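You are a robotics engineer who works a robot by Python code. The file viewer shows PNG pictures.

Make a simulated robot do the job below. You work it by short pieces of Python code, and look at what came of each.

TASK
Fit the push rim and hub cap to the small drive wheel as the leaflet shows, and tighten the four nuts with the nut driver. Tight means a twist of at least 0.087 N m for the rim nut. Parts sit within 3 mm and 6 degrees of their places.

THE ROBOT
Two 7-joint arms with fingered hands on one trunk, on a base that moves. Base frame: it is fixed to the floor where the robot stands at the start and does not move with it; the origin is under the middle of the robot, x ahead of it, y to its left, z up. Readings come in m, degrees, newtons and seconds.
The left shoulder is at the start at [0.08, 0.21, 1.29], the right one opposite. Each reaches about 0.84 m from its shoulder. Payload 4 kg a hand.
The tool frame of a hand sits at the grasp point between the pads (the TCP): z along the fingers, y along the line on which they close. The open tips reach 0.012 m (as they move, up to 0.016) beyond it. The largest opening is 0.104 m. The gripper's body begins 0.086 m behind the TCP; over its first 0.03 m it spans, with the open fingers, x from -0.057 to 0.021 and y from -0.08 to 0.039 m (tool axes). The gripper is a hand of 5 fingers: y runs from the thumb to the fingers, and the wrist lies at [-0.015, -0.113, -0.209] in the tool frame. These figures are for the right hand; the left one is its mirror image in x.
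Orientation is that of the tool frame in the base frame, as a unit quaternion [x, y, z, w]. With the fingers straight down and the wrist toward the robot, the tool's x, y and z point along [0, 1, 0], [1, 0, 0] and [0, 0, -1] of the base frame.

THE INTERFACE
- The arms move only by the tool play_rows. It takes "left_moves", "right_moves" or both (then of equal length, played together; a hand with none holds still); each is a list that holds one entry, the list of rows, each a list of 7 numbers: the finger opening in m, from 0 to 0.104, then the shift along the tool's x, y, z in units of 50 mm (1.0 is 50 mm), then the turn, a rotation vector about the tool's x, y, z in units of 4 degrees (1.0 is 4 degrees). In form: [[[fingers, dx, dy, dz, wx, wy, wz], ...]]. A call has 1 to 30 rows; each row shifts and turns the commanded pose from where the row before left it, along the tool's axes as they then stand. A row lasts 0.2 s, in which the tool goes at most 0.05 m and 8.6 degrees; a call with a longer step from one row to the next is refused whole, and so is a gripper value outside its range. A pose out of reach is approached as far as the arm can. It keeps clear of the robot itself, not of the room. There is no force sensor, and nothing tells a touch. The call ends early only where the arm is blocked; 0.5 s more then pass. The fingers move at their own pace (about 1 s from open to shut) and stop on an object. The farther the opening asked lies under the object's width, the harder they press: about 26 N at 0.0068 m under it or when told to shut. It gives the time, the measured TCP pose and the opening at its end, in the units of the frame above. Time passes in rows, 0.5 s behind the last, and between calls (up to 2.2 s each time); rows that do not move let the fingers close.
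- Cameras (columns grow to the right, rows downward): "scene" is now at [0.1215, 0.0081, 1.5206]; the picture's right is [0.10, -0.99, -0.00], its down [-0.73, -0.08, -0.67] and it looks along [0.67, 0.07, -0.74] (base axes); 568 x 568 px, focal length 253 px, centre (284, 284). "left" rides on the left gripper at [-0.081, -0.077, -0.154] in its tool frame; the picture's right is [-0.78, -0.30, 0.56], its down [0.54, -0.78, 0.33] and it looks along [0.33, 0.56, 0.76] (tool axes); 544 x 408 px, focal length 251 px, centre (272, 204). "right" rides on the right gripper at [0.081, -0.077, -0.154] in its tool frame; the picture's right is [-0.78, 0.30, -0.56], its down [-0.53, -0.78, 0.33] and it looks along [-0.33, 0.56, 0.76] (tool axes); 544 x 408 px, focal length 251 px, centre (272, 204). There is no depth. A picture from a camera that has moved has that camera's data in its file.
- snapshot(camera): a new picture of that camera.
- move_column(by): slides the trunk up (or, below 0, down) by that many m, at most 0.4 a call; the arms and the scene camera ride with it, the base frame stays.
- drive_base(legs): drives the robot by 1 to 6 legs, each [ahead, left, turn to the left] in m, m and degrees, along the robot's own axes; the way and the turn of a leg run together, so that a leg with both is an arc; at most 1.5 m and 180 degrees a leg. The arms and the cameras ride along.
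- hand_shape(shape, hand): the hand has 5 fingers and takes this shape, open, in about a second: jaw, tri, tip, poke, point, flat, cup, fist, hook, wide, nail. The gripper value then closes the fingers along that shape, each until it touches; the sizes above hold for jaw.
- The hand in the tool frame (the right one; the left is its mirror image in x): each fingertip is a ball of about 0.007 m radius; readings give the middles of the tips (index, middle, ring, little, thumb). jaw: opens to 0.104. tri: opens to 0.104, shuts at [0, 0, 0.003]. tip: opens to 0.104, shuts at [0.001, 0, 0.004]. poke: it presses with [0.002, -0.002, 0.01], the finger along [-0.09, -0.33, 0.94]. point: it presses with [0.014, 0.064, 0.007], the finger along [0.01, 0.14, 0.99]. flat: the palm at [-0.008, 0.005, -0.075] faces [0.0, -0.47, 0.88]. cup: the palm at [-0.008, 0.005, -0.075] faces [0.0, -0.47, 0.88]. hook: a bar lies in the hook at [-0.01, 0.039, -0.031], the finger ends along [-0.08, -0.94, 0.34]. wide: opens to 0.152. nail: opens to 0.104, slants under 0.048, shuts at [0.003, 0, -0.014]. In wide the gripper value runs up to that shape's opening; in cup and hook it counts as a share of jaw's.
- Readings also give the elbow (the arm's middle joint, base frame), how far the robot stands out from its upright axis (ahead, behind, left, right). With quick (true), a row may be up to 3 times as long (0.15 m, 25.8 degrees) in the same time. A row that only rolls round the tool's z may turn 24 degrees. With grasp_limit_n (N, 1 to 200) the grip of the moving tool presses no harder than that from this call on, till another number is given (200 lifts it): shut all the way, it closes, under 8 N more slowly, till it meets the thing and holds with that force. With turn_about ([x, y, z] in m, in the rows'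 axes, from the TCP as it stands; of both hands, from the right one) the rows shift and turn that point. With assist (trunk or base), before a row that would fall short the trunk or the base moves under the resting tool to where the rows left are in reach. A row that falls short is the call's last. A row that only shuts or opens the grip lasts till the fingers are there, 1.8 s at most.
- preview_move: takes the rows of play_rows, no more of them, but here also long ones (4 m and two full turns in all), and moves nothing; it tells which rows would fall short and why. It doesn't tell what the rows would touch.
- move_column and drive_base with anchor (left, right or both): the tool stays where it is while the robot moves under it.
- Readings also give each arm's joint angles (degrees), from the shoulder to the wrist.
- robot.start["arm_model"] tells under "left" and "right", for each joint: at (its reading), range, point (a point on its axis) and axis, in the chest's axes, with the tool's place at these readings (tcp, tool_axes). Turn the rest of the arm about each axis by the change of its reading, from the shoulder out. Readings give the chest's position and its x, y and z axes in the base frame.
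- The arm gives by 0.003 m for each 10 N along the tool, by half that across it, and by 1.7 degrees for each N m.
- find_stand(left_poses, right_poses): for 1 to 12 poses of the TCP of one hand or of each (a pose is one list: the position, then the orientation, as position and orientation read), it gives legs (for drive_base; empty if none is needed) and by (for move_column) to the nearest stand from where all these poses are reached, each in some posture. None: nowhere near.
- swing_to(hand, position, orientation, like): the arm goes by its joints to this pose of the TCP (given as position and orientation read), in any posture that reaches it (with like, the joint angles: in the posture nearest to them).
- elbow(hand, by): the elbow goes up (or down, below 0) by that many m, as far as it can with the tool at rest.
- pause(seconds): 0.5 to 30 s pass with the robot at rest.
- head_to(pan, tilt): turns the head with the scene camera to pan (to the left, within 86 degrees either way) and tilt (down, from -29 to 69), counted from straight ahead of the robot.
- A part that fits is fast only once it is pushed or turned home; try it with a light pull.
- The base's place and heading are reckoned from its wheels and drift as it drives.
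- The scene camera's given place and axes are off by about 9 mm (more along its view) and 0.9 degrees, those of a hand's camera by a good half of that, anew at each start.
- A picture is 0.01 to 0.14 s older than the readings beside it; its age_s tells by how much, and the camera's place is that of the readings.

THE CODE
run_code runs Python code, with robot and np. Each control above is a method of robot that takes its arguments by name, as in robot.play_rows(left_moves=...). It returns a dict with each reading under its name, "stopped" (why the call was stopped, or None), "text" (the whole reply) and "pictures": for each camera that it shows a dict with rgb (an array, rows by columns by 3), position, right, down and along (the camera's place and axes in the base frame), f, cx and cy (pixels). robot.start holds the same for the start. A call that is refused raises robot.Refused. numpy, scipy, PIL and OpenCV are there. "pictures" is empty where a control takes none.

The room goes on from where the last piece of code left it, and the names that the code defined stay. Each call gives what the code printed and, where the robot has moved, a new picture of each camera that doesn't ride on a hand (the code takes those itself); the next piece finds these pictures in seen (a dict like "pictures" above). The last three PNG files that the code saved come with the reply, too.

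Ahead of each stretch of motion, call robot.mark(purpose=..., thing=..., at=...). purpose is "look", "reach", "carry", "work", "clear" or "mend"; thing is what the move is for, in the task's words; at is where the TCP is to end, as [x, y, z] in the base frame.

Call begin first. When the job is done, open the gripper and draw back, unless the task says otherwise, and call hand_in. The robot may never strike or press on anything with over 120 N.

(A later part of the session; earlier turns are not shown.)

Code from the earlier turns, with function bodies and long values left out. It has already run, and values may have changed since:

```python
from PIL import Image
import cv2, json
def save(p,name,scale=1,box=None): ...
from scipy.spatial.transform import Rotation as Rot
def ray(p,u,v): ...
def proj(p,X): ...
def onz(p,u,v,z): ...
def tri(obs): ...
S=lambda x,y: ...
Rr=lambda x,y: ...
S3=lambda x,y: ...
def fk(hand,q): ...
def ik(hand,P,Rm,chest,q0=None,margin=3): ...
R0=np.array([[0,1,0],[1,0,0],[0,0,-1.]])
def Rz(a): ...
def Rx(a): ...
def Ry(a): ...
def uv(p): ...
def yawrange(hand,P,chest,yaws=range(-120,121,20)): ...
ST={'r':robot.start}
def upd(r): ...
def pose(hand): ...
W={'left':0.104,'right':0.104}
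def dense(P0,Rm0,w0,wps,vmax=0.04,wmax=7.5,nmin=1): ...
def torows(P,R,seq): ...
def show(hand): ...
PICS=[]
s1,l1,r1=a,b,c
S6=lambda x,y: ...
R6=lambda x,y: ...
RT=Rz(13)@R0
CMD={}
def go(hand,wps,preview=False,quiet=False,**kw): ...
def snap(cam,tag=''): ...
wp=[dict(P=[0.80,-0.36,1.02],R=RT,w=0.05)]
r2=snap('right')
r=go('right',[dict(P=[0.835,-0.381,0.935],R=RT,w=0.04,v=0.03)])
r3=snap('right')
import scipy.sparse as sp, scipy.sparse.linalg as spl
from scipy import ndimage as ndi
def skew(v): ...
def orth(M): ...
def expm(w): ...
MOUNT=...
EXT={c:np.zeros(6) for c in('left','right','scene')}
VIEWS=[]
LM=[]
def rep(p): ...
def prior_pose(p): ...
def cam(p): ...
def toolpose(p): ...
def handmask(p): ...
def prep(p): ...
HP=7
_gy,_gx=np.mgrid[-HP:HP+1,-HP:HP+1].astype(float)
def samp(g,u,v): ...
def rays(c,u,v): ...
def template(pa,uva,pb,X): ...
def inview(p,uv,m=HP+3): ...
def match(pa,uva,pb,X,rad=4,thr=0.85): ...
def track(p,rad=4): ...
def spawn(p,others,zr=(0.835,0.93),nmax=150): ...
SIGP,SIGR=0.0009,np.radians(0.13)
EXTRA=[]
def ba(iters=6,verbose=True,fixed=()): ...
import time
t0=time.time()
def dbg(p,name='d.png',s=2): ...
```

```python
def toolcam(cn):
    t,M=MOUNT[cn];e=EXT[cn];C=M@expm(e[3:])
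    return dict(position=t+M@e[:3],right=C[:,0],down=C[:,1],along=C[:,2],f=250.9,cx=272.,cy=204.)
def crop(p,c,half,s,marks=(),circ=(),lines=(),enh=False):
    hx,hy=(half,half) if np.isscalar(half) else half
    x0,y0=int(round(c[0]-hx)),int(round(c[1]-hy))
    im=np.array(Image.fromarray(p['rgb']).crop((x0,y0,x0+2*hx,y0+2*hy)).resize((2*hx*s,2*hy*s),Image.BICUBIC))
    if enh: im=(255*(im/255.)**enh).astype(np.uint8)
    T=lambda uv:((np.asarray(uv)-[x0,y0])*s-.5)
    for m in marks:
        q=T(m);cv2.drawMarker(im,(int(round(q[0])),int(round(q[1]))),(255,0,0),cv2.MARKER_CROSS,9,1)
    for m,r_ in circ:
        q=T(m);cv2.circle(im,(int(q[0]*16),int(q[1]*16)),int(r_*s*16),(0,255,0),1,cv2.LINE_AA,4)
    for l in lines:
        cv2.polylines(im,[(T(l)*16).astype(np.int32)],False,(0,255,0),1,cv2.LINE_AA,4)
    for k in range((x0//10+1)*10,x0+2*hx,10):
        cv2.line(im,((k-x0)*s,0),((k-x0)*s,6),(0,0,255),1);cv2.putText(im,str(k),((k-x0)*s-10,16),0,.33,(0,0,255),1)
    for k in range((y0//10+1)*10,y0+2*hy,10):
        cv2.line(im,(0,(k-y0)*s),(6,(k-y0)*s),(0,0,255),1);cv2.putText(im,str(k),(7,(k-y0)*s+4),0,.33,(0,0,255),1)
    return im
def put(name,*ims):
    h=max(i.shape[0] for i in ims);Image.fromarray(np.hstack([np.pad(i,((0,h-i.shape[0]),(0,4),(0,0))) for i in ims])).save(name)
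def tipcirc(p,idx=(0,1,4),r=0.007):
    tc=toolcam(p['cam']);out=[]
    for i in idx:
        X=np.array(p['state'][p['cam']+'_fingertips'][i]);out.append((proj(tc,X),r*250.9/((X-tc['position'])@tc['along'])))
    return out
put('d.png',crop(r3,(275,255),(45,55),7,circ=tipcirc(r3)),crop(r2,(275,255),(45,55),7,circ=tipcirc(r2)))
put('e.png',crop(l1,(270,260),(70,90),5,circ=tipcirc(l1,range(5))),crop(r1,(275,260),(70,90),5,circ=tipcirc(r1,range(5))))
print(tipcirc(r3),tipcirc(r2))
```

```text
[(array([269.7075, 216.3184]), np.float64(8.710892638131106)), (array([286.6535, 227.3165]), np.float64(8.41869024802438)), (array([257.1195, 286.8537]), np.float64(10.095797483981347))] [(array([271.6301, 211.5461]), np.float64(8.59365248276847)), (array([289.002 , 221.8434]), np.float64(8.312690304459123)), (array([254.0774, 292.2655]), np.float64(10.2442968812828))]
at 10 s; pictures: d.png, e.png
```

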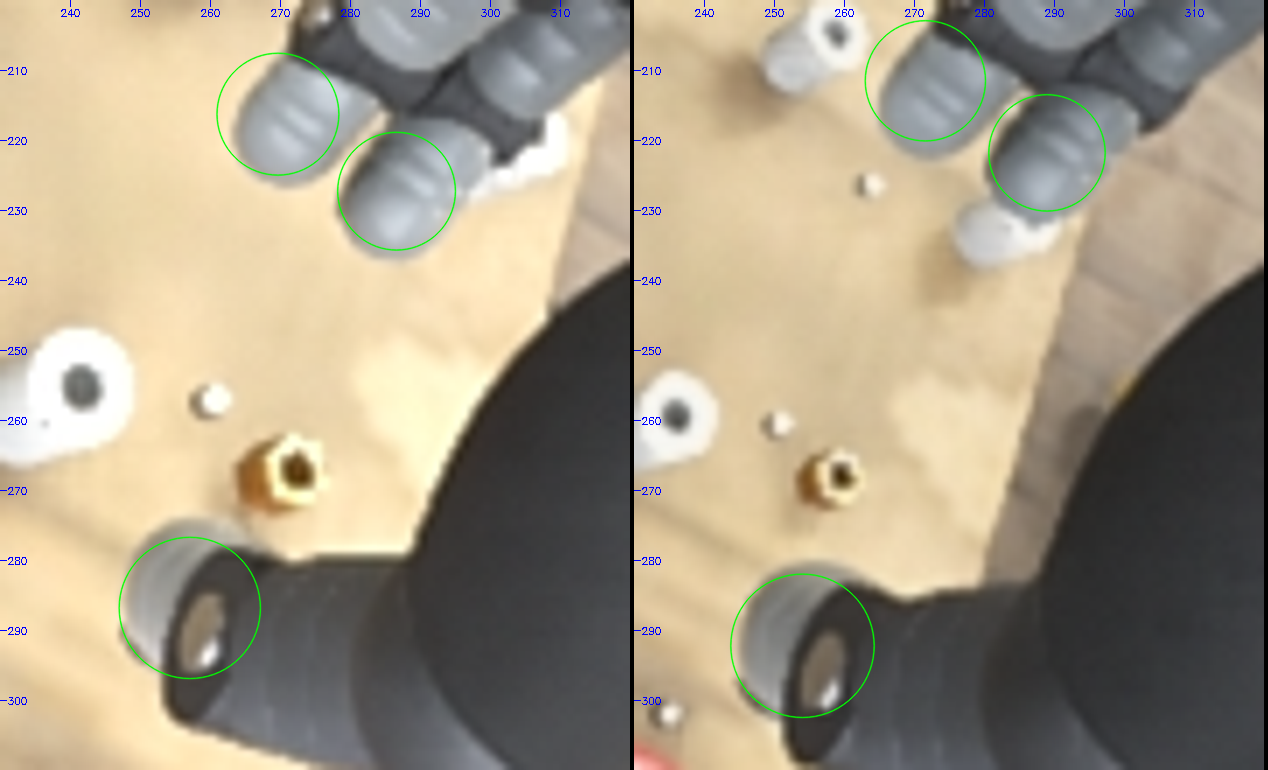

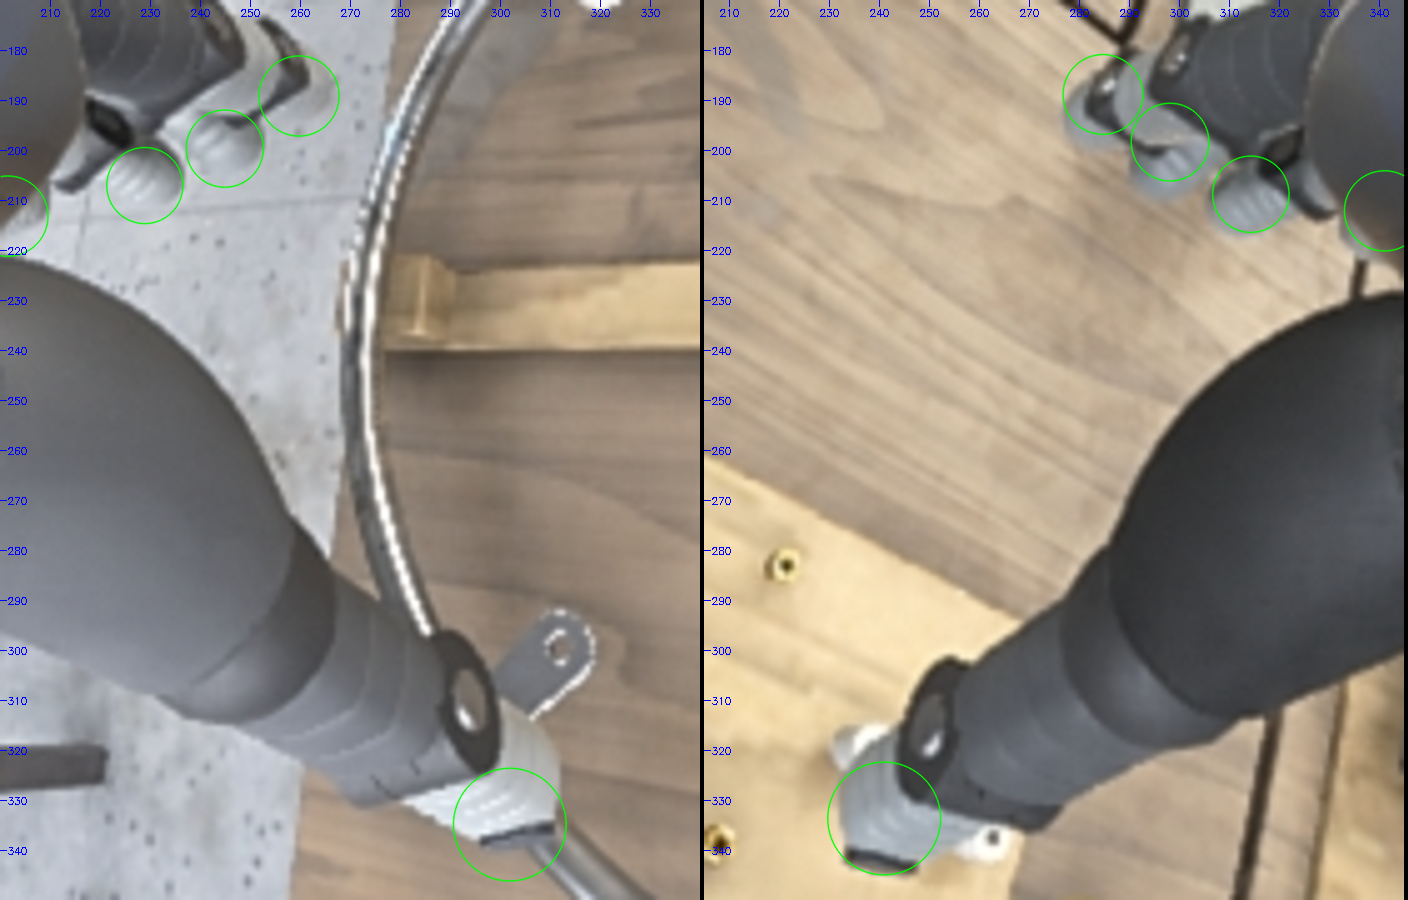

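```python
import inspect
ZP={'table':0.839,'board':0.851}
def ba(iters=6,verbose=True):
    V=VIEWS;vi={p['id']:i for i,p in enumerate(V)};cams=['left','right','scene'];nv=len(V);zn=list(ZP)
    Ls=[L for L in LM if sum(k in vi for k in L['obs'])>=(1 if 'pl' in L and L.get('name') else 2)]
    oi=[];ol=[];ouv=[];oW=[]
    for j,L in enumerate(Ls):
        for k,(uv,Wm) in L['obs'].items():
            if k in vi: oi.append(vi[k]);ol.append(j);ouv.append(uv);oW.append(Wm)
    oi,ol,ouv,oW=np.array(oi),np.array(ol),np.array(ouv),np.array(oW)
    F=np.array([p['f'] for p in V])[oi];CC=np.array([[p['cx'],p['cy']] for p in V])[oi]
    nz=18+6*nv;nc=nz+len(zn);N=nc+3*len(Ls)
    pj=np.array([j for j,L in enumerate(Ls) if 'pl' in L],int);pk=np.array([zn.index(Ls[j]['pl']) for j in pj],int)
    for it in range(iters):
        O=np.array([p['est'][0] for p in V]);C=np.array([p['est'][1] for p in V]);X=np.array([L['X'] for L in Ls])
        Y=np.einsum('nji,nj->ni',C[oi],X[ol]-O[oi]);r=Y[:,:2]/Y[:,2:]*F[:,None]+CC-ouv
        Jp=np.zeros((len(Y),2,3));Jp[:,0,0]=Jp[:,1,1]=F/Y[:,2];Jp[:,:,2]=-F[:,None]*Y[:,:2]/Y[:,2:]**2
        rw=np.einsum('nij,nj->ni',oW,r);e=np.linalg.norm(rw,axis=1);k=1.5 if it>1 else 6;w=1/np.sqrt(1+(e/k)**2)
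        Jp=oW@Jp*w[:,None,None];rw=rw*w[:,None]
        JX=Jp@C[oi].transpose(0,2,1);SK=np.zeros((len(Y),3,3));SK[:,0,1]=-Y[:,2];SK[:,0,2]=Y[:,1];SK[:,1,0]=Y[:,2];SK[:,1,2]=-Y[:,0];SK[:,2,0]=-Y[:,1];SK[:,2,1]=Y[:,0]
        Jall=np.concatenate([-JX,Jp@SK,JX],2)
        cols=np.concatenate([18+6*oi[:,None]+np.arange(6),nc+3*ol[:,None]+np.arange(3)],1)
        J=sp.csr_matrix((Jall.ravel(),(np.repeat(np.arange(2*len(Y)),9),np.repeat(cols,2,0).ravel())),shape=(2*len(Y),N));rr=rw.ravel()
        Hp=np.zeros((len(Ls),3,3));np.add.at(Hp,ol,JX.transpose(0,2,1)@JX);Hp+=np.eye(3)*(1/0.05**2)
        if len(pj):
            dz=X[pj,2]-np.array([ZP[n] for n in zn])[pk];sg=0.0004;wz=1/np.sqrt(1+(dz/(0.0007 if it>1 else .003))**2)/sg
            J=sp.vstack([J,sp.csr_matrix((np.r_[wz,-wz],(np.r_[np.arange(len(pj)),np.arange(len(pj))],np.r_[nc+3*pj+2,nz+pk])),shape=(len(pj),N))]).tocsr();rr=np.r_[rr,dz*wz];Hp[pj,2,2]+=wz**2
        H=(J.T@J).tocsc();g=J.T@rr
        Hc=H[:nc,:nc].toarray();gc=g[:nc].copy();Hc[nz:,nz:]+=np.eye(len(zn))*100
        def add(idx,Jb,rb):
            Hc[np.ix_(idx,idx)]+=Jb.T@Jb;gc[idx]+=Jb.T@rb
        for ci,cn in enumerate(cams):
            s=np.r_[[0.006 if cn=='scene' else 0.0035]*3,[np.radians(.6 if cn=='scene' else .35)]*3]
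            add(np.arange(6)+6*ci,np.diag(1/s),EXT[cn]/s)
        for cn,fe in EXTRA:
            f0=fe(EXT[cn]);Jb=np.stack([(fe(EXT[cn]+1e-6*np.eye(6)[i])-f0)/1e-6 for i in range(6)],1)
            add(np.arange(6)+6*cams.index(cn),Jb,f0)
        for i,p in enumerate(V):
            o,Cp=prior_pose(p);_,Cr=rep(p);ci=cams.index(p['cam']);sP=SIGP*p.get('loose',1);sR=SIGR*p.get('loose',1)
            rb=np.r_[(p['est'][0]-o)/sP,Rot.from_matrix(Cp.T@p['est'][1]).as_rotvec()/sR]
            Jb=np.zeros((6,12));Jb[:3,:3]=-Cr/sP;Jb[3:,3:6]=-np.eye(3)/sR;Jb[:3,6:9]=np.eye(3)/sP;Jb[3:,9:]=np.eye(3)/sR
            add(np.r_[np.arange(6)+6*ci,18+6*i+np.arange(6)],Jb,rb)
        gp=g[nc:]
        Hi=sp.bsr_matrix((np.linalg.inv(Hp),np.arange(len(Ls)),np.arange(len(Ls)+1))).tocsr();B=H[:nc,nc:].tocsr()
        BH=B@Hi;Sm=Hc-(BH@B.T).toarray();dc=-np.linalg.solve(Sm,gc-BH@gp);dp=-(Hi@(gp+B.T@dc)).reshape(-1,3)
        for ci,cn in enumerate(cams): EXT[cn]=EXT[cn]+dc[6*ci:6*ci+6]
        for i,p in enumerate(V): d=dc[18+6*i:24+6*i];p['est']=(p['est'][0]+d[:3],p['est'][1]@expm(d[3:]))
        for i,n in enumerate(zn): ZP[n]+=dc[nz+i]
        for L,d in zip(Ls,dp): L['X']=L['X']+np.clip(d,-.02,.02)
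    ST['cov']=np.linalg.inv(Sm)
    for j,i,ee in zip(ol,oi,e):
        L=Ls[j]
        if ee>5 and not L.get('name') and V[i]['id']!=L['ref']: L['obs'].pop(V[i]['id'])
    if verbose:
        print('pts',len(Ls),'obs',len(oi),'median px',np.median(np.linalg.norm(r,axis=1)).round(3),'out',(e>5).sum(),{k:round(float(v),4) for k,v in ZP.items()})
        sd=np.sqrt(np.diag(ST['cov']))
        for ci,cn in enumerate(cams):
            if any(p['cam']==cn for p in V): print(cn,np.round(EXT[cn][:3]*1000,1),np.round(np.degrees(EXT[cn][3:]),2),'sd',np.round(sd[6*ci:6*ci+3]*1000,1),np.round(np.degrees(sd[6*ci+3:6*ci+6]),2))
def ext_tool(cn,e_):
    t,M=MOUNT[cn];C=M@expm(e_[3:]);return dict(position=t+M@e_[:3],right=C[:,0],down=C[:,1],along=C[:,2],f=250.9,cx=272.,cy=204.)
EXTRA=[('right',lambda e_:((proj(ext_tool('right',e_),[0,.0268,.004])+proj(ext_tool('right',e_),[0,-.0278,.003]))/2-[268.3,254.4])/1.0)]
BC=[uv(onz(cam(r2),x/2,y/2,.851)) for x,y in[(422,275),(135,693),(486,810)]];print(BC)
def classify():
    for L in LM:
        if L.get('name'): continue
        L.pop('pl',None);U=uv(L['X']);z=L['X'][2]
        inb=lambda m:(BC[1][0]-m<U[0]<BC[0][0]+m) and (BC[2][1]-m<U[1]<BC[0][1]+m)
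        if inb(-0.012) and abs(z-ZP['board'])<0.0025: L['pl']='board'
        elif not inb(0.015) and abs(z-ZP['table'])<0.003 and U[1]>-0.66 and 0.58<U[0]<1.13: L['pl']='table'
classify();ba();classify();ba()
def hole(p,c,rad):
    g=p['rgb'].astype(float).mean(2);c=np.array(c,float)
    for it in range(4):
        yy,xx=np.mgrid[-rad*1.6:rad*1.6:33j,-rad*1.6:rad*1.6:33j];I=samp(g.astype(np.float32),c[0]+xx,c[1]+yy);rr=np.hypot(xx,yy)
        lo=np.percentile(I[rr<rad*1.2],8);hi=np.percentile(I[rr<rad*1.6],80)
        w=np.clip((0.7*hi+0.3*lo-I)/(0.4*(hi-lo)),0,1)
        lab,_=ndi.label(w>0.01);k=lab[rr<rad*.8];k=np.bincount(k[k>0]).argmax();w=w*(lab==k)*(rr<rad*1.6)
        c=c+np.array([(w*xx).sum(),(w*yy).sum()])/w.sum()
    return c
NM={}
def named(name,p,uvp,sg=0.2,X=None):
    if name not in NM: NM[name]=dict(name=name,X=np.array(X,float),obs={},ref=p['id']);LM.append(NM[name])
    NM[name]['obs'][p['id']]=(np.array(uvp,float),np.eye(2)/sg)
def seehole(name,p,X=None,dia=0.0062,guess=None):
    X=NM[name]['X'] if X is None else np.array(X);c=cam(p);u=proj(c,X) if guess is None else guess
    h=hole(p,u,dia/2*250.9/((X-c['position'])@c['along']));named(name,p,h,X=X);return h
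def report(*names):
    for n in names:
        L=NM[n];print(n,L['X'],{k:np.round(proj(cam(PICS[k]),L['X'])-o[0],2).tolist() for k,o in L['obs'].items()})
G={'sp4':[(r1,218,377.8),(r2,235.7,259.2),(r3,241.5,255.3)],'sp1':[(r2,259,205),(r3,270,184.5)],'n1':[(r1,221.2,282.8),(r2,236.5,165.5),(r3,242,135)],'n2':[(r1,208,338.8),(r2,223.3,218.5),(r3,224,200.5)],'n3':[(r1,238.2,377.8),(r2,259.3,268),(r3,272.4,267.2)],'n4':[(r2,118,334),(r3,59,370.5)]}
for n,o in G.items():
    X=tri([(cam(p),u,v) for p,u,v in o])[0]
    for p,u,v in o: seehole(n,p,X,guess=(u,v),dia=0.006 if n[0]=='s' else .0052)
ba();report(*G)
for p in VIEWS: print(toolpose(p)[0],p.get('cmd',[0])[0],p['P'])
```

```text
[array([ 0.8944, -0.4497,  0.851 ]), array([ 0.5912, -0.4504,  0.851 ]), array([ 0.5911, -0.6483,  0.851 ])]
pts 196 obs 460 median px 0.078 out 9 {'table': 0.842, 'board': 0.8521}
right [-1.2  0.3 -0.1] [ 0.05  0.34 -0.14] sd [0.9 1.1 2.6] [0.17 0.18 0.22]
pts 192 obs 447 median px 0.076 out 0 {'table': 0.8424, 'board': 0.8521}
right [-1.5  0.4 -0.1] [ 0.07  0.41 -0.13] sd [0.9 1.1 2.6] [0.17 0.18 0.22]
pts 198 obs 463 median px 0.074 out 0 {'table': 0.8423, 'board': 0.852}
right [-1.4  0.4 -0.1] [ 0.07  0.4  -0.14] sd [0.9 1.  2.6] [0.17 0.18 0.22]
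sp4 [ 0.8423 -0.3821  0.871 ] {4: [0.04, 0.01], 5: [0.16, 0.03], 6: [-0.14, -0.03]}
sp1 [ 0.9306 -0.3604  0.8736] {5: [-0.03, -0.02], 6: [0.02, 0.01]}
n1 [ 0.9646 -0.2965  0.862 ] {4: [0.05, 0.03], 5: [0.01, -0.09], 6: [-0.04, 0.05]}
n2 [ 0.8786 -0.3347  0.8618] {4: [0.06, -0.01], 5: [-0.02, 0.14], 6: [-0.02, -0.09]}
n3 [ 0.8605 -0.4201  0.8625] {4: [-0.14, -0.04], 5: [0.04, 0.12], 6: [0.05, -0.06]}
n4 [ 0.7074 -0.3321  0.8595] {5: [-0.02, -0.03], 6: [0.01, 0.02]}
[ 0.904  -0.2225  1.1717] 0 [ 0.9034 -0.2234  1.1728]
[ 0.7995 -0.3581  1.0191] [ 0.8  -0.36  1.02] [ 0.7993 -0.359   1.0196]
[ 0.8319 -0.3809  0.9332] [ 0.835 -0.381  0.935] [ 0.8324 -0.3802  0.9325]
at 10 s; pictures: none, as the robot has not moved
```

```python
def loc(p,tag=None,new=True,verbose=False,iters=4):
    """localise a hand picture against the map"""
    prep(p);p['est']=prior_pose(p);VIEWS.append(p)
    n=track(p,5);ba(3,False);n=track(p,2)
    if new:
        o=[q for q in VIEWS[:-1] if q['cam']!='scene']
        c=cam(p);tgt=onz(c,272,204,0.86)
        o=[q for q in o if np.linalg.norm(cam(q)['position']-c['position'])>0.025]
        o.sort(key=lambda q:np.linalg.norm(cam(q)['position']-c['position']))
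        spawn(p,o[:4],nmax=80);classify()
    ba(iters,verbose);P,R=toolpose(p)
    print('pic',p['id'],'n',n,'tool',P,'rpy',np.round(Rot.from_matrix(R@R0.T).as_euler('xyz',degrees=True),2),'est-cmd',np.round((P-p['cmd'][0])*1000,1) if 'cmd' in p else '','est-read',np.round((P-p['P'])*1000,1))
    return P,R
p=snap('right');loc(p,new=False);print(p['position'],r3['position'])
def vmove(hand,p,Pt,**kw):
    """command so that the tool, seen at picture p, ends at Pt"""
    return dict(P=np.array(Pt)+(p['cmd'][0]-toolpose(p)[0]),**kw)
X=NM['sp4']['X']
r=go('right',[vmove('right',p,[X[0],X[1],0.888],w=0.034,v=0.02)])
p=snap('right');loc(p);seehole('sp4',p);ba(verbose=False);report('sp4')
put('d.png',crop(p,(270,250),(60,60),6,circ=tipcirc(p)))
```

```text
pic 7 n 189 tool [ 0.8318 -0.381   0.9329] rpy [ 0.18  0.17 13.14] est-cmd [-3.2  0.  -2.1] est-read [-0.6 -0.8  0.4]
[ 0.7389 -0.32    1.0871] [ 0.7389 -0.32    1.0871]
right t 11.4 P [ 0.8434 -0.3829  0.8888] rpy [ 0.11  0.23 13.07] w 0.0324 q [88.6, 6.6, -40.1, 102.9, 31.0, -81.9, -44.9]
   read-cmd mm [-2.1 -0.7 -1.3] deg [0.05 0.25 0.07]
pic 8 n 118 tool [ 0.8429 -0.3837  0.8893] rpy [ 0.21  0.13 13.06] est-cmd [-2.6 -1.4 -0.8] est-read [-0.5 -0.8  0.5]
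sp4 [ 0.8428 -0.3821  0.8704] {4: [0.03, 0.02], 5: [0.18, 0.0], 6: [-0.08, -0.05], 8: [-0.04, 0.02]}
at 11 s; pictures: scene, d.png
```

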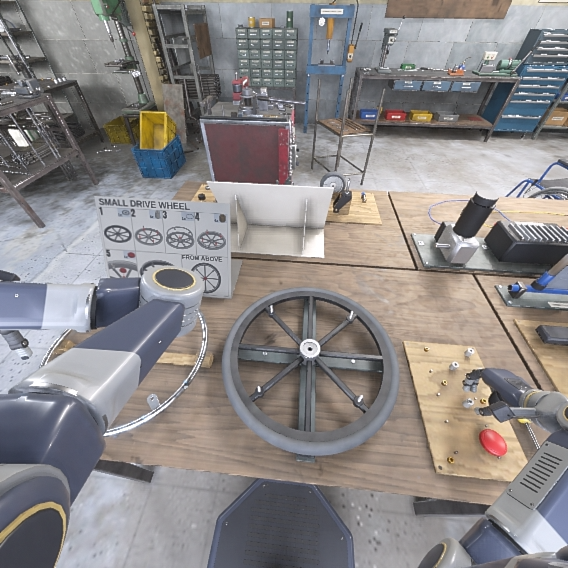

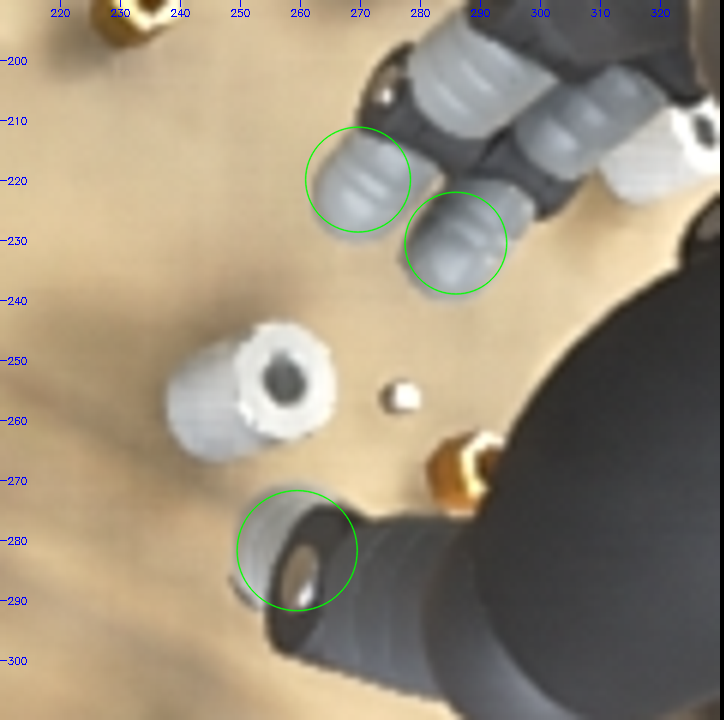

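```python
X=NM['sp4']['X'];yt=RT[:,1]
print('pin',RT.T@(onz(cam(p),277,256,.860)-X))
r=go('right',[vmove('right',p,np.r_[(X-0.0015*yt)[:2],0.8675],v=0.012)])
pa=snap('right');P,R=loc(pa,new=False);seehole('sp4',pa);ba(verbose=False);report('sp4');print('in tool',R.T@(NM['sp4']['X']-P))
put('d.png',crop(pa,(270,250),(60,60),6,circ=tipcirc(pa)))
```

```text
pin [-0.0237  0.0124  0.0104]
right t 12.3 P [ 0.8429 -0.3811  0.8717] rpy [-0.05  0.25 13.07] w 0.0333 q [88.7, 4.5, -39.7, 101.0, 30.1, -79.1, -47.4]
   read-cmd mm [-1.  -0.1  3.4] deg [-0.11  0.23  0.07]
pic 9 n 160 tool [ 0.8419 -0.3813  0.8724] rpy [-0.06  0.04 13.04] est-cmd [-2.  -0.3  4.1] est-read [-1.  -0.2  0.7]
sp4 [ 0.843  -0.3822  0.8703] {4: [0.04, 0.05], 5: [0.2, -0.02], 6: [-0.05, -0.09], 8: [-0.02, -0.05], 9: [-0.05, 0.11]}
in tool [-0.0012  0.0008  0.0021]
at 12 s; pictures: scene, d.png
```

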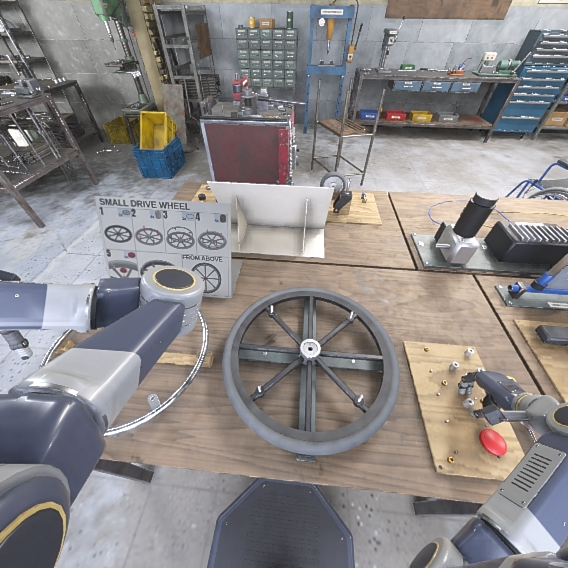

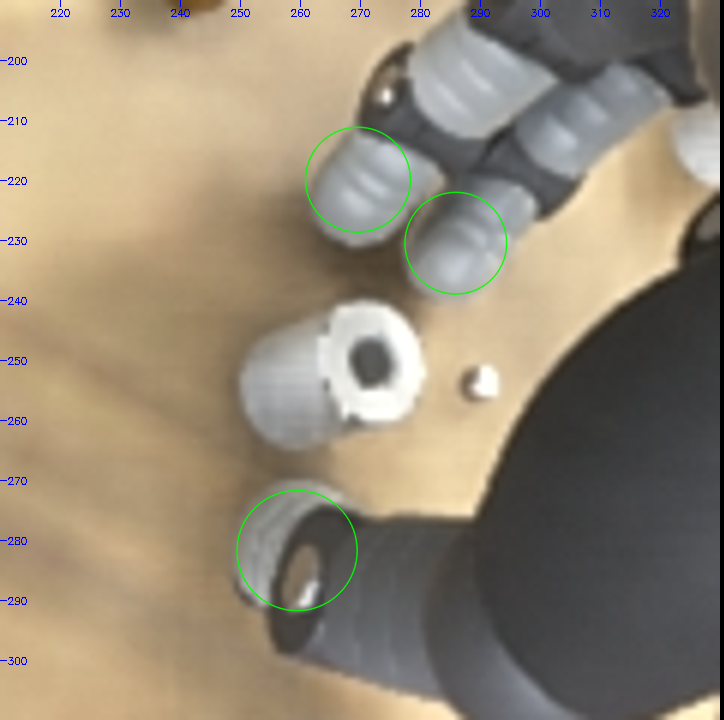

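```python
print(r['text'])
for q in PICS[4:]:
    s=q['state'];ch=np.array(s['chest position']);A=np.array(s['chest axes']).T
    print(q['id'],s['t'],ch,s['trunk travel left (down, up)'],'fk',ch+A@fk('right',s['right_joint angles'])[0],q['P'],A[:,2])
c3=cam(r3)
print('cap pin',RT.T@(onz(c3,239.5,313.7,.860)-toolpose(pa)[0]))
s=snap('scene');put('d.png',crop(s,(490,410),(70,60),7));save(pa,'r.png',2)
```

```text
t: 12.3
left_position: [0.6021, 0.5038, 1.1011]
left_orientation: [0.398, 0.918, 0.0, -0.002]
left_width: 0.1038
left_shape: jaw
left_fingertips: [[-0.0065, 0.0578, 0.0024], [0.0118, 0.0594, 0.0039], [0.0282, 0.0605, 0.0003], [0.0439, 0.0563, -0.0192], [0.0001, -0.0591, 0.0019]]
left_joint angles: [4.9, 71.2, 71.3, 114.7, -41.0, -105.7, -70.6]
left_elbow: [0.688, 0.2322, 1.1844]
right_position: [0.8429, -0.3811, 0.8717]
right_orientation: [0.622, 0.783, -0.002, -0.001]
right_width: 0.0333
right_shape: tri
right_fingertips: [[0.0085, 0.024, 0.0041], [-0.0088, 0.0243, 0.0042], [-0.0248, -0.0072, -0.0552], [-0.0365, -0.0076, -0.061], [0.0, -0.0245, 0.0025]]
right_joint angles: [88.7, 4.5, -39.7, 101.0, 30.1, -79.1, -47.4]
right_elbow: [0.4995, -0.261, 0.9844]
right joints allow a turn about the tool's z of: [120.0, -180.0]
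trunk travel left (down, up): [-0.662, 0.178]
robot x, y, heading: [0.3868, -0.0626, 13.0]
stands out: [0.435, 0.27, 0.576, 0.48]
chest position: [0.3874, -0.0597, 1.2873]
chest axes: [[0.974, 0.2266, -0.0012], [-0.2266, 0.974, -0.0009], [0.0009, 0.0011, 1.0]]
head pan, tilt: [6.0, 47.4]
4 6.0 [ 0.3889 -0.06    1.2884] [-0.662, 0.178] fk [ 0.9004 -0.2221  1.1745] [ 0.9034 -0.2234  1.1728] [0.0032 0.0005 1.    ]
5 9.2 [ 0.3869 -0.0608  1.2871] [-0.662, 0.178] fk [ 0.7969 -0.3592  1.0198] [ 0.7993 -0.359   1.0196] [0.0018 0.0004 1.    ]
6 10.4 [ 0.3872 -0.0609  1.2871] [-0.662, 0.178] fk [ 0.8295 -0.3817  0.9334] [ 0.8324 -0.3802  0.9325] [0.002  0.0004 1.    ]
7 10.4 [ 0.3872 -0.0609  1.2871] [-0.662, 0.178] fk [ 0.8295 -0.3817  0.9334] [ 0.8324 -0.3802  0.9325] [0.002  0.0004 1.    ]
8 11.4 [ 0.3872 -0.0609  1.2871] [-0.662, 0.178] fk [ 0.8405 -0.3845  0.8898] [ 0.8434 -0.3829  0.8888] [0.002  0.0004 1.    ]
9 12.3 [ 0.3874 -0.0597  1.2873] [-0.662, 0.178] fk [ 0.8407 -0.3817  0.8732] [ 0.8429 -0.3811  0.8717] [0.0009 0.0011 1.    ]
cap pin [-0.0253 -0.045   0.0124]
at 12 s; pictures: d.png, r.png
```

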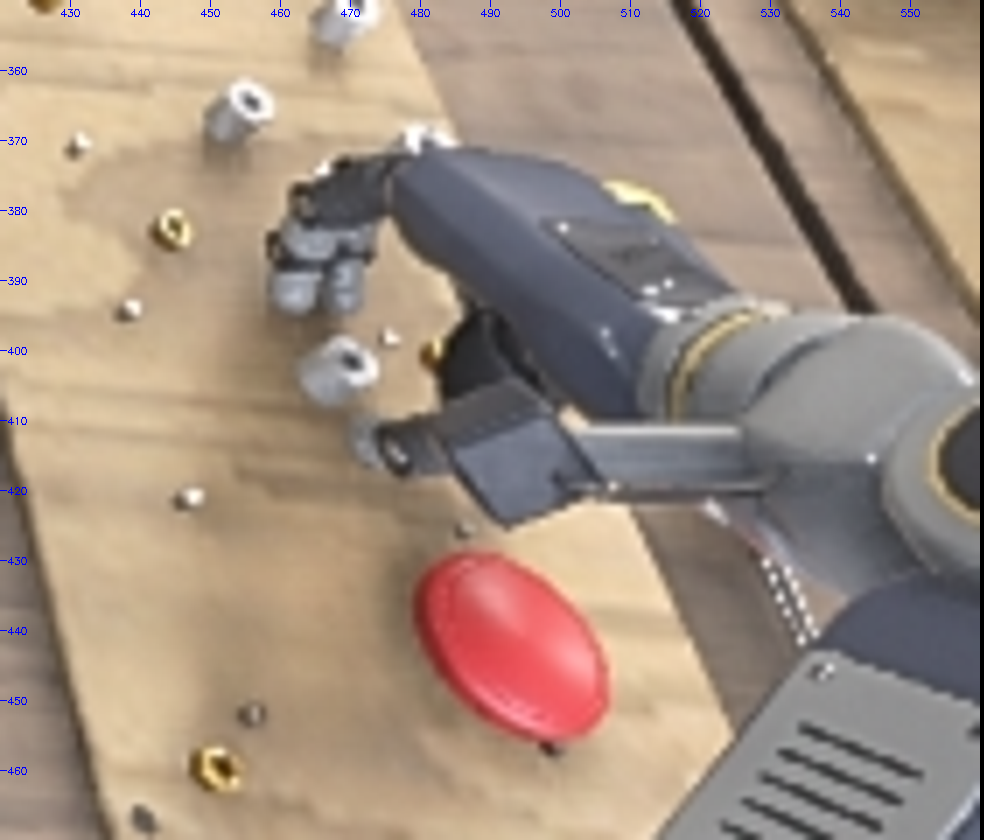

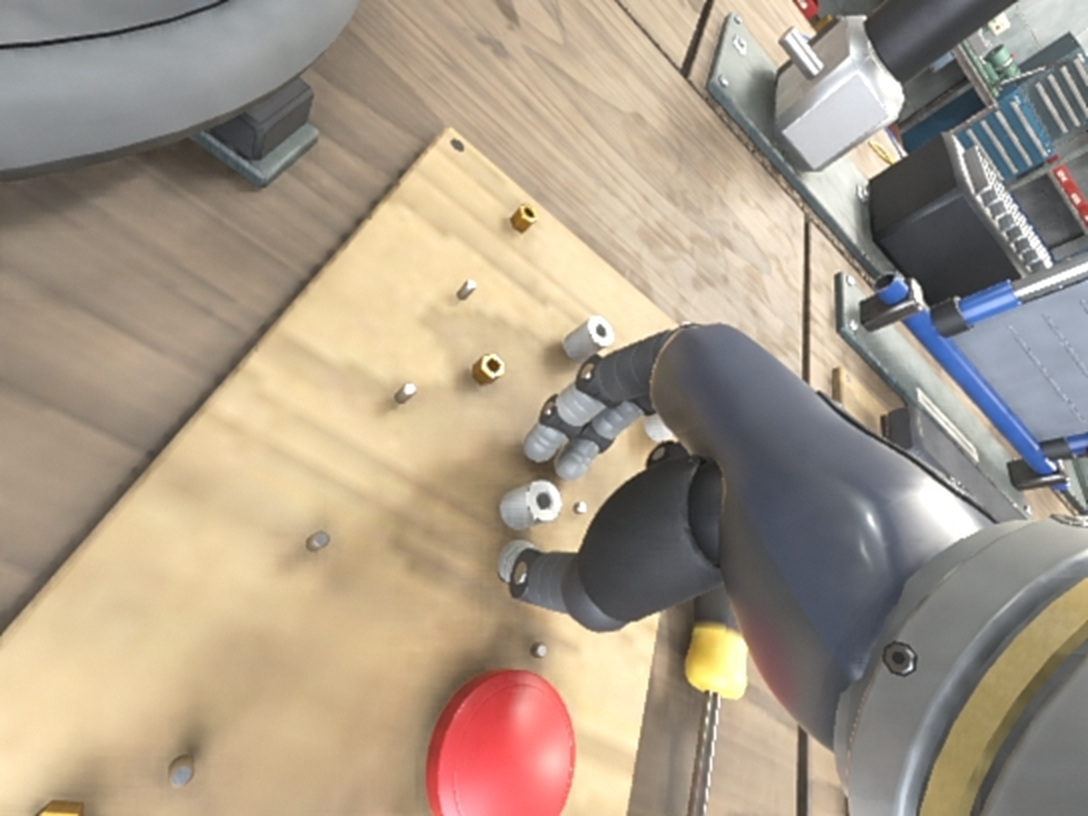

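```python
robot.mark(purpose='mend',thing='spacer',at=[0.842,-0.381,0.875])
r=go('right',[dict(P=CMD['right'][0]+[0,0,0.008],n=1)])
print(r['chest position'],r['chest axes'],r['right_fingertips'])
pb=snap('right');P,R=loc(pb,new=False);seehole('sp4',pb);ba(verbose=False);report('sp4');print('in tool',R.T@(NM['sp4']['X']-P))
put('d.png',crop(pa,(270,250),(50,60),6),crop(pb,(270,250),(50,60),6))
```

```text
right t 13.0 P [ 0.8425 -0.3816  0.8763] rpy [-0.05  0.25 13.07] w 0.0328 q [88.4, 4.8, -39.6, 101.9, 30.1, -80.0, -46.7]
   read-cmd mm [-1.4 -0.6  0. ] deg [-0.11  0.23  0.07]
[0.3868, -0.0602, 1.2876] [[0.974, 0.2266, -0.0019], [-0.2266, 0.974, -0.0001], [0.0019, 0.0005, 1.0]] [[0.0085, 0.024, 0.0041], [-0.0088, 0.0243, 0.0042], [-0.0248, -0.0072, -0.0552], [-0.0365, -0.0076, -0.061], [0.0, -0.0245, 0.0025]]
pic 11 n 166 tool [ 0.8424 -0.381   0.8772] rpy [-0.08  0.09 13.04] est-cmd [-1.5 -0.1  0.9] est-read [-0.1  0.6  0.9]
sp4 [ 0.8431 -0.3822  0.8702] {4: [0.04, 0.06], 5: [0.21, -0.03], 6: [-0.04, -0.1], 8: [-0.01, -0.07], 9: [-0.04, 0.09], 11: [-0.03, 0.04]}
in tool [-0.0012  0.0004  0.007 ]
at 13 s; pictures: scene, d.png
```

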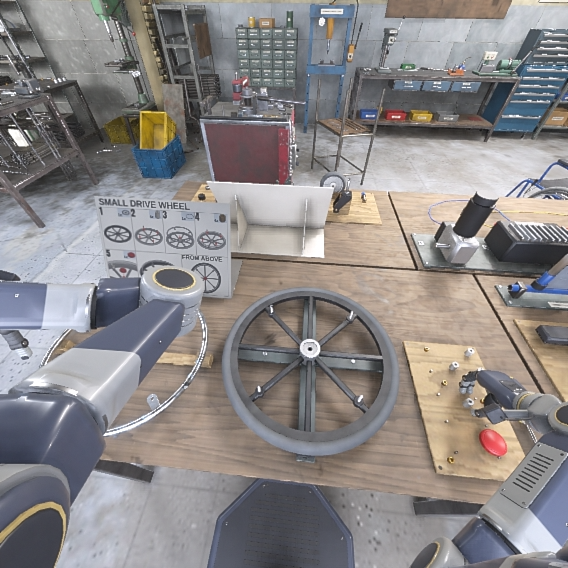

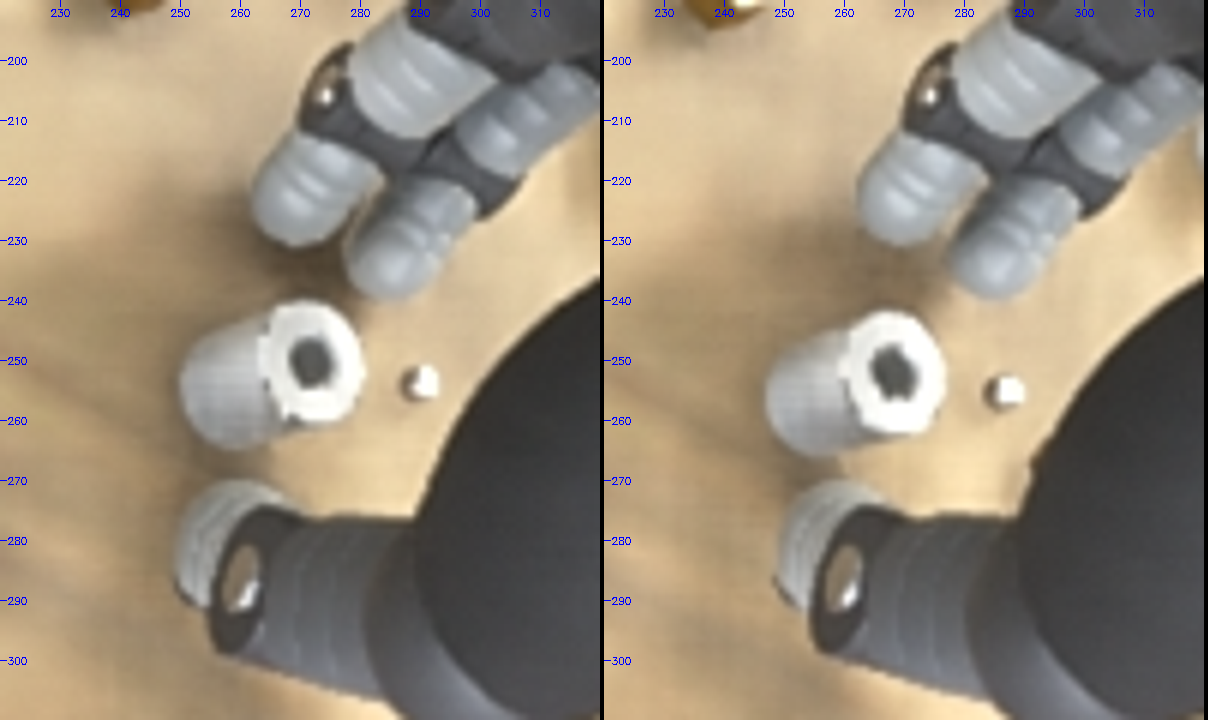

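```python
ALONG=[-0.012]
EXTRA=[EXTRA[0],('right',lambda e_:np.array([(e_[2]-ALONG[0])/0.0005]))]
for k in range(3):
    ba(5,verbose=(k==2));h=toolpose(pa)[0][2]-ZP['board'];print(h);ALONG[0]-=(h-0.0108)/0.76
ba(5);report(*G)
P,R=toolpose(pb);print(P,'in tool',R.T@(NM['sp4']['X']-P))
for q in VIEWS: print(q['id'],np.round((toolpose(q)[0]-q['P'])*1000,1),np.round(np.degrees(Rot.from_matrix(toolpose(q)[1]@q['R'].T).as_rotvec()),2))
put('d.png',crop(pb,(275,255),(45,55),6,circ=tipcirc(pb)),crop(r1,(275,260),(70,90),4,circ=tipcirc(r1,range(5))))
# check of focal length: refit with other values
import copy
def cost():
    rr=[]
    for L in LM:
        if len(L['obs'])>2:
            for k,(u,Wm) in L['obs'].items(): rr.append(np.linalg.norm(Wm@(proj(cam(PICS[k]),L['X'])-u)))
    return np.mean(np.log1p((np.array(rr)/1.5)**2))
print(cost())
```

```text
0.011832896917422175
0.010722915876080874
pts 275 obs 1322 median px 0.108 out 2 {'table': 0.852, 'board': 0.8616}
right [ -1.   -1.8 -13. ] [ 0.2   0.31 -0.22] sd [0.9 0.9 0.5] [0.15 0.14 0.2 ]
0.010805121921834582
pts 275 obs 1322 median px 0.108 out 2 {'table': 0.852, 'board': 0.8616}
right [ -1.   -1.8 -13. ] [ 0.2   0.31 -0.22] sd [0.9 0.9 0.5] [0.15 0.14 0.2 ]
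sp4 [ 0.8369 -0.3779  0.8809] {4: [0.04, 0.06], 5: [0.21, -0.03], 6: [-0.04, -0.1], 8: [-0.01, -0.07], 9: [-0.04, 0.09], 11: [-0.03, 0.04]}
sp1 [ 0.9254 -0.356   0.8834] {5: [-0.04, -0.02], 6: [0.03, 0.02]}
n1 [ 0.9593 -0.2918  0.8717] {4: [0.03, 0.03], 5: [0.01, -0.1], 6: [-0.03, 0.05]}
n2 [ 0.8732 -0.3304  0.8715] {4: [0.03, -0.01], 5: [-0.02, 0.13], 6: [-0.01, -0.08]}
n3 [ 0.8554 -0.4162  0.872 ] {4: [-0.14, -0.04], 5: [0.03, 0.11], 6: [0.05, -0.06]}
n4 [ 0.7015 -0.3283  0.869 ] {5: [-0.03, -0.05], 6: [0.02, 0.03]}
[ 0.8424 -0.3811  0.8772] in tool [ 0.0043 -0.0046 -0.0037]
4 [ 0.8  1.1 -0.9] [-0.07 -0.07  0.02]
5 [ 0.6  0.8 -0.6] [ 0.   -0.1   0.02]
6 [ 0.  -0.7  0.2] [ 0.04 -0.05  0.08]
7 [ 0.  -0.7  0.2] [ 0.04 -0.05  0.08]
8 [-0.3 -0.8  0.4] [ 0.1  -0.07 -0.01]
9 [-0.9 -0.1  0.7] [ 0.03 -0.21 -0.03]
11 [-0.1  0.5  0.9] [ 0.01 -0.16 -0.04]
0.381060854474262
at 13 s; pictures: d.png
```

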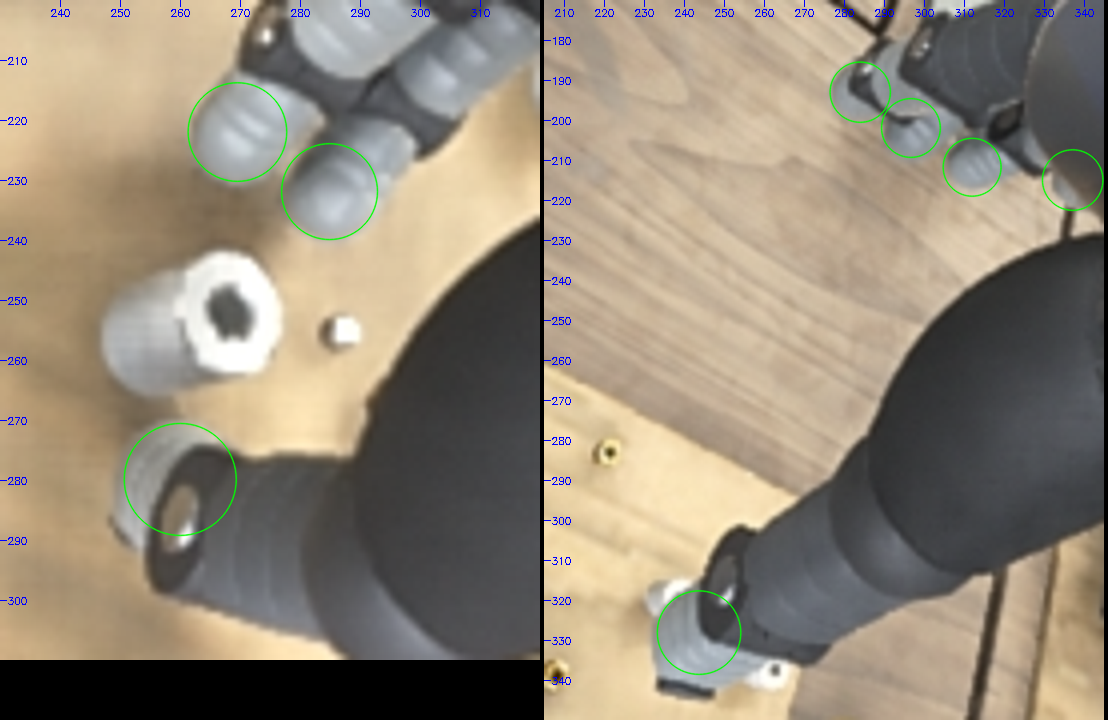

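```python
robot.mark(purpose='reach',thing='spacer',at=[0.8355,-0.378,0.877])
X=NM['sp4']['X']
r=go('right',[vmove('right',pb,np.r_[(X-0.0012*yt)[:2],0.8770],n=2)])
pc=snap('right');P,R=loc(pc,new=False);seehole('sp4',pc);ba(verbose=False);print('in tool',R.T@(NM['sp4']['X']-P))
d=R.T@(NM['sp4']['X']-P)
if abs(d[0])<0.0015 and abs(d[1]-0.0012)<0.0018:
    r=go('right',[dict(w=0.0,n=1)],grasp_limit_n=6);print(r['right_fingertips'])
pd=snap('right');
put('d.png',crop(pc,(270,250),(40,45),7),crop(pd,(270,250),(40,45),7,circ=tipcirc(pd)))
```

```text
right t 13.6 P [ 0.8364 -0.3782  0.8775] rpy [-0.05  0.25 13.07] w 0.0328 q [89.0, 3.1, -39.1, 103.2, 29.6, -80.6, -47.8]
   read-cmd mm [-0.9 -0.1  1.5] deg [-0.11  0.23  0.07]
pic 12 n 180 tool [ 0.8364 -0.3779  0.8775] rpy [-0.08  0.04 13.05] est-cmd [-0.9  0.2  1.4] est-read [-0.   0.3 -0. ]
in tool [-0.0004  0.0005 -0.0034]
right t 15.3 P [ 0.8365 -0.3785  0.8774] rpy [-0.05  0.25 13.07] w 0.0098 q [89.0, 3.2, -39.1, 103.2, 29.6, -80.6, -47.8]
   read-cmd mm [-0.8 -0.4  1.4] deg [-0.11  0.23  0.07]
[[0.009, 0.012, 0.004], [-0.0071, 0.0108, 0.0037], [-0.0249, -0.0068, -0.0601], [-0.0366, -0.0084, -0.066], [0.0002, -0.0135, 0.0024]]
at 15 s; pictures: scene, d.png
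```

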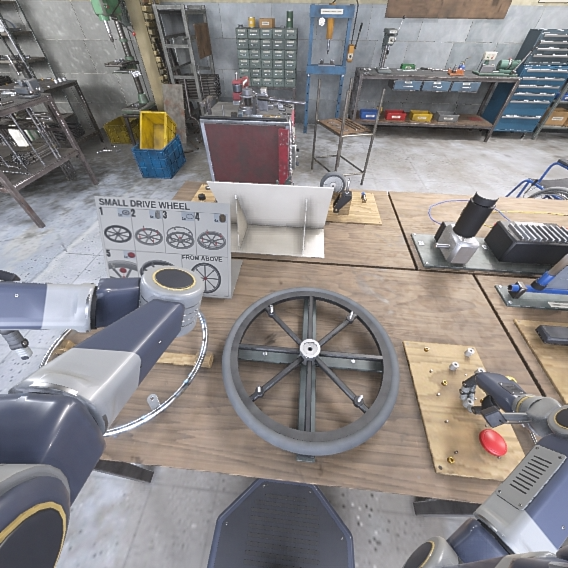

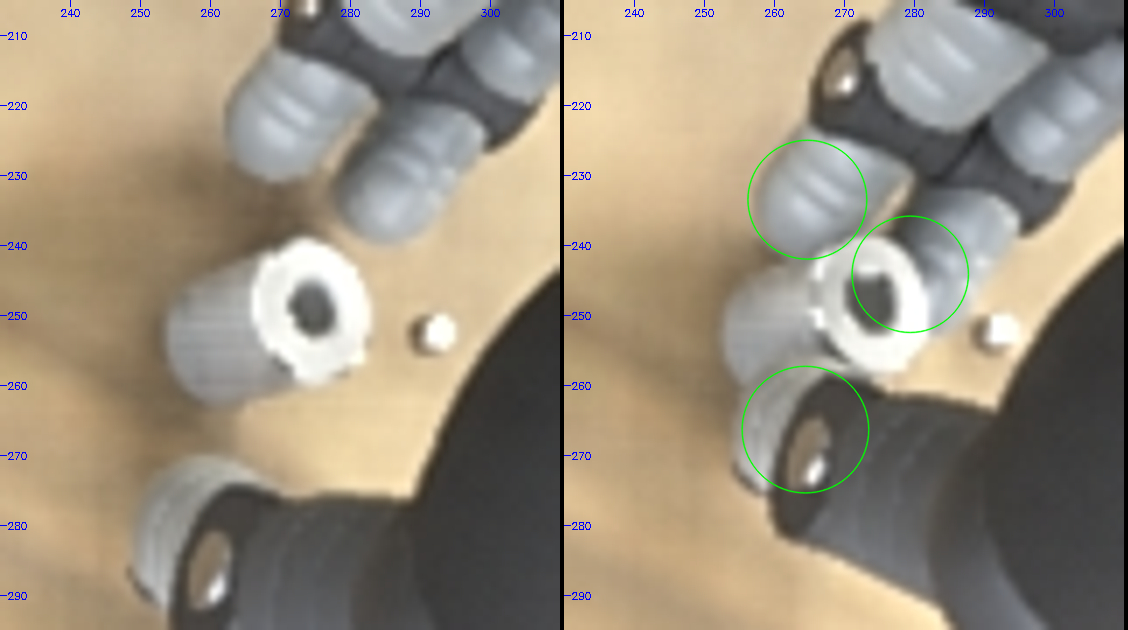

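```python
def held(p,ztool,guess=(274,248),dia=0.0062):
    tc=toolcam(p['cam']);h=hole(p,guess,dia/2*250.9/0.195);return onz(tc,*h,ztool),h
P,R=loc(pd,new=False)
zt=(R.T@(NM['sp4']['X']-P))[2];print(held(pc,zt),held(pd,zt))
NM['sp4']['dead']=True
prep(s1);s1['est']=prior_pose(s1);VIEWS.append(s1)
print(track(s1,8));ba(5);print(track(s1,3));ba(5)
cs=cam(s1)
put('d.png',crop(s1,(311,365),(85,75),7))
put('e.png',crop(r1,(137,189),(20,20),10),crop(r1,(18,341),(20,20),10),crop(r2,(137,25),(20,25),10))
```

```text
pic 13 n 174 tool [ 0.8364 -0.3783  0.8773] rpy [-0.08  0.1  13.04] est-cmd [-0.9 -0.2  1.3] est-read [-0.1  0.2 -0.1]
(array([-0.0003,  0.0005, -0.0036]), array([274.7046, 249.3385])) (array([ 0.0007,  0.001 , -0.0036]), array([273.8523, 248.1633]))
107
pts 275 obs 1765 median px 0.146 out 20 {'table': 0.8517, 'board': 0.8614}
right [ -0.6  -1.3 -13.1] [ 0.32  0.19 -0.32] sd [0.8 0.9 0.5] [0.13 0.12 0.18]
scene [-2.9  2.9 10.7] [0.17 0.57 0.08] sd [2.1 2.2 2. ] [0.16 0.21 0.22]
110
pts 275 obs 1767 median px 0.147 out 17 {'table': 0.8518, 'board': 0.8614}
right [ -0.6  -1.2 -13.1] [ 0.33  0.19 -0.33] sd [0.8 0.9 0.5] [0.13 0.12 0.18]
scene [-4.   2.4 11.1] [0.13 0.63 0.06] sd [2.1 2.2 2. ] [0.16 0.21 0.21]
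at 15 s; pictures: d.png, e.png
```

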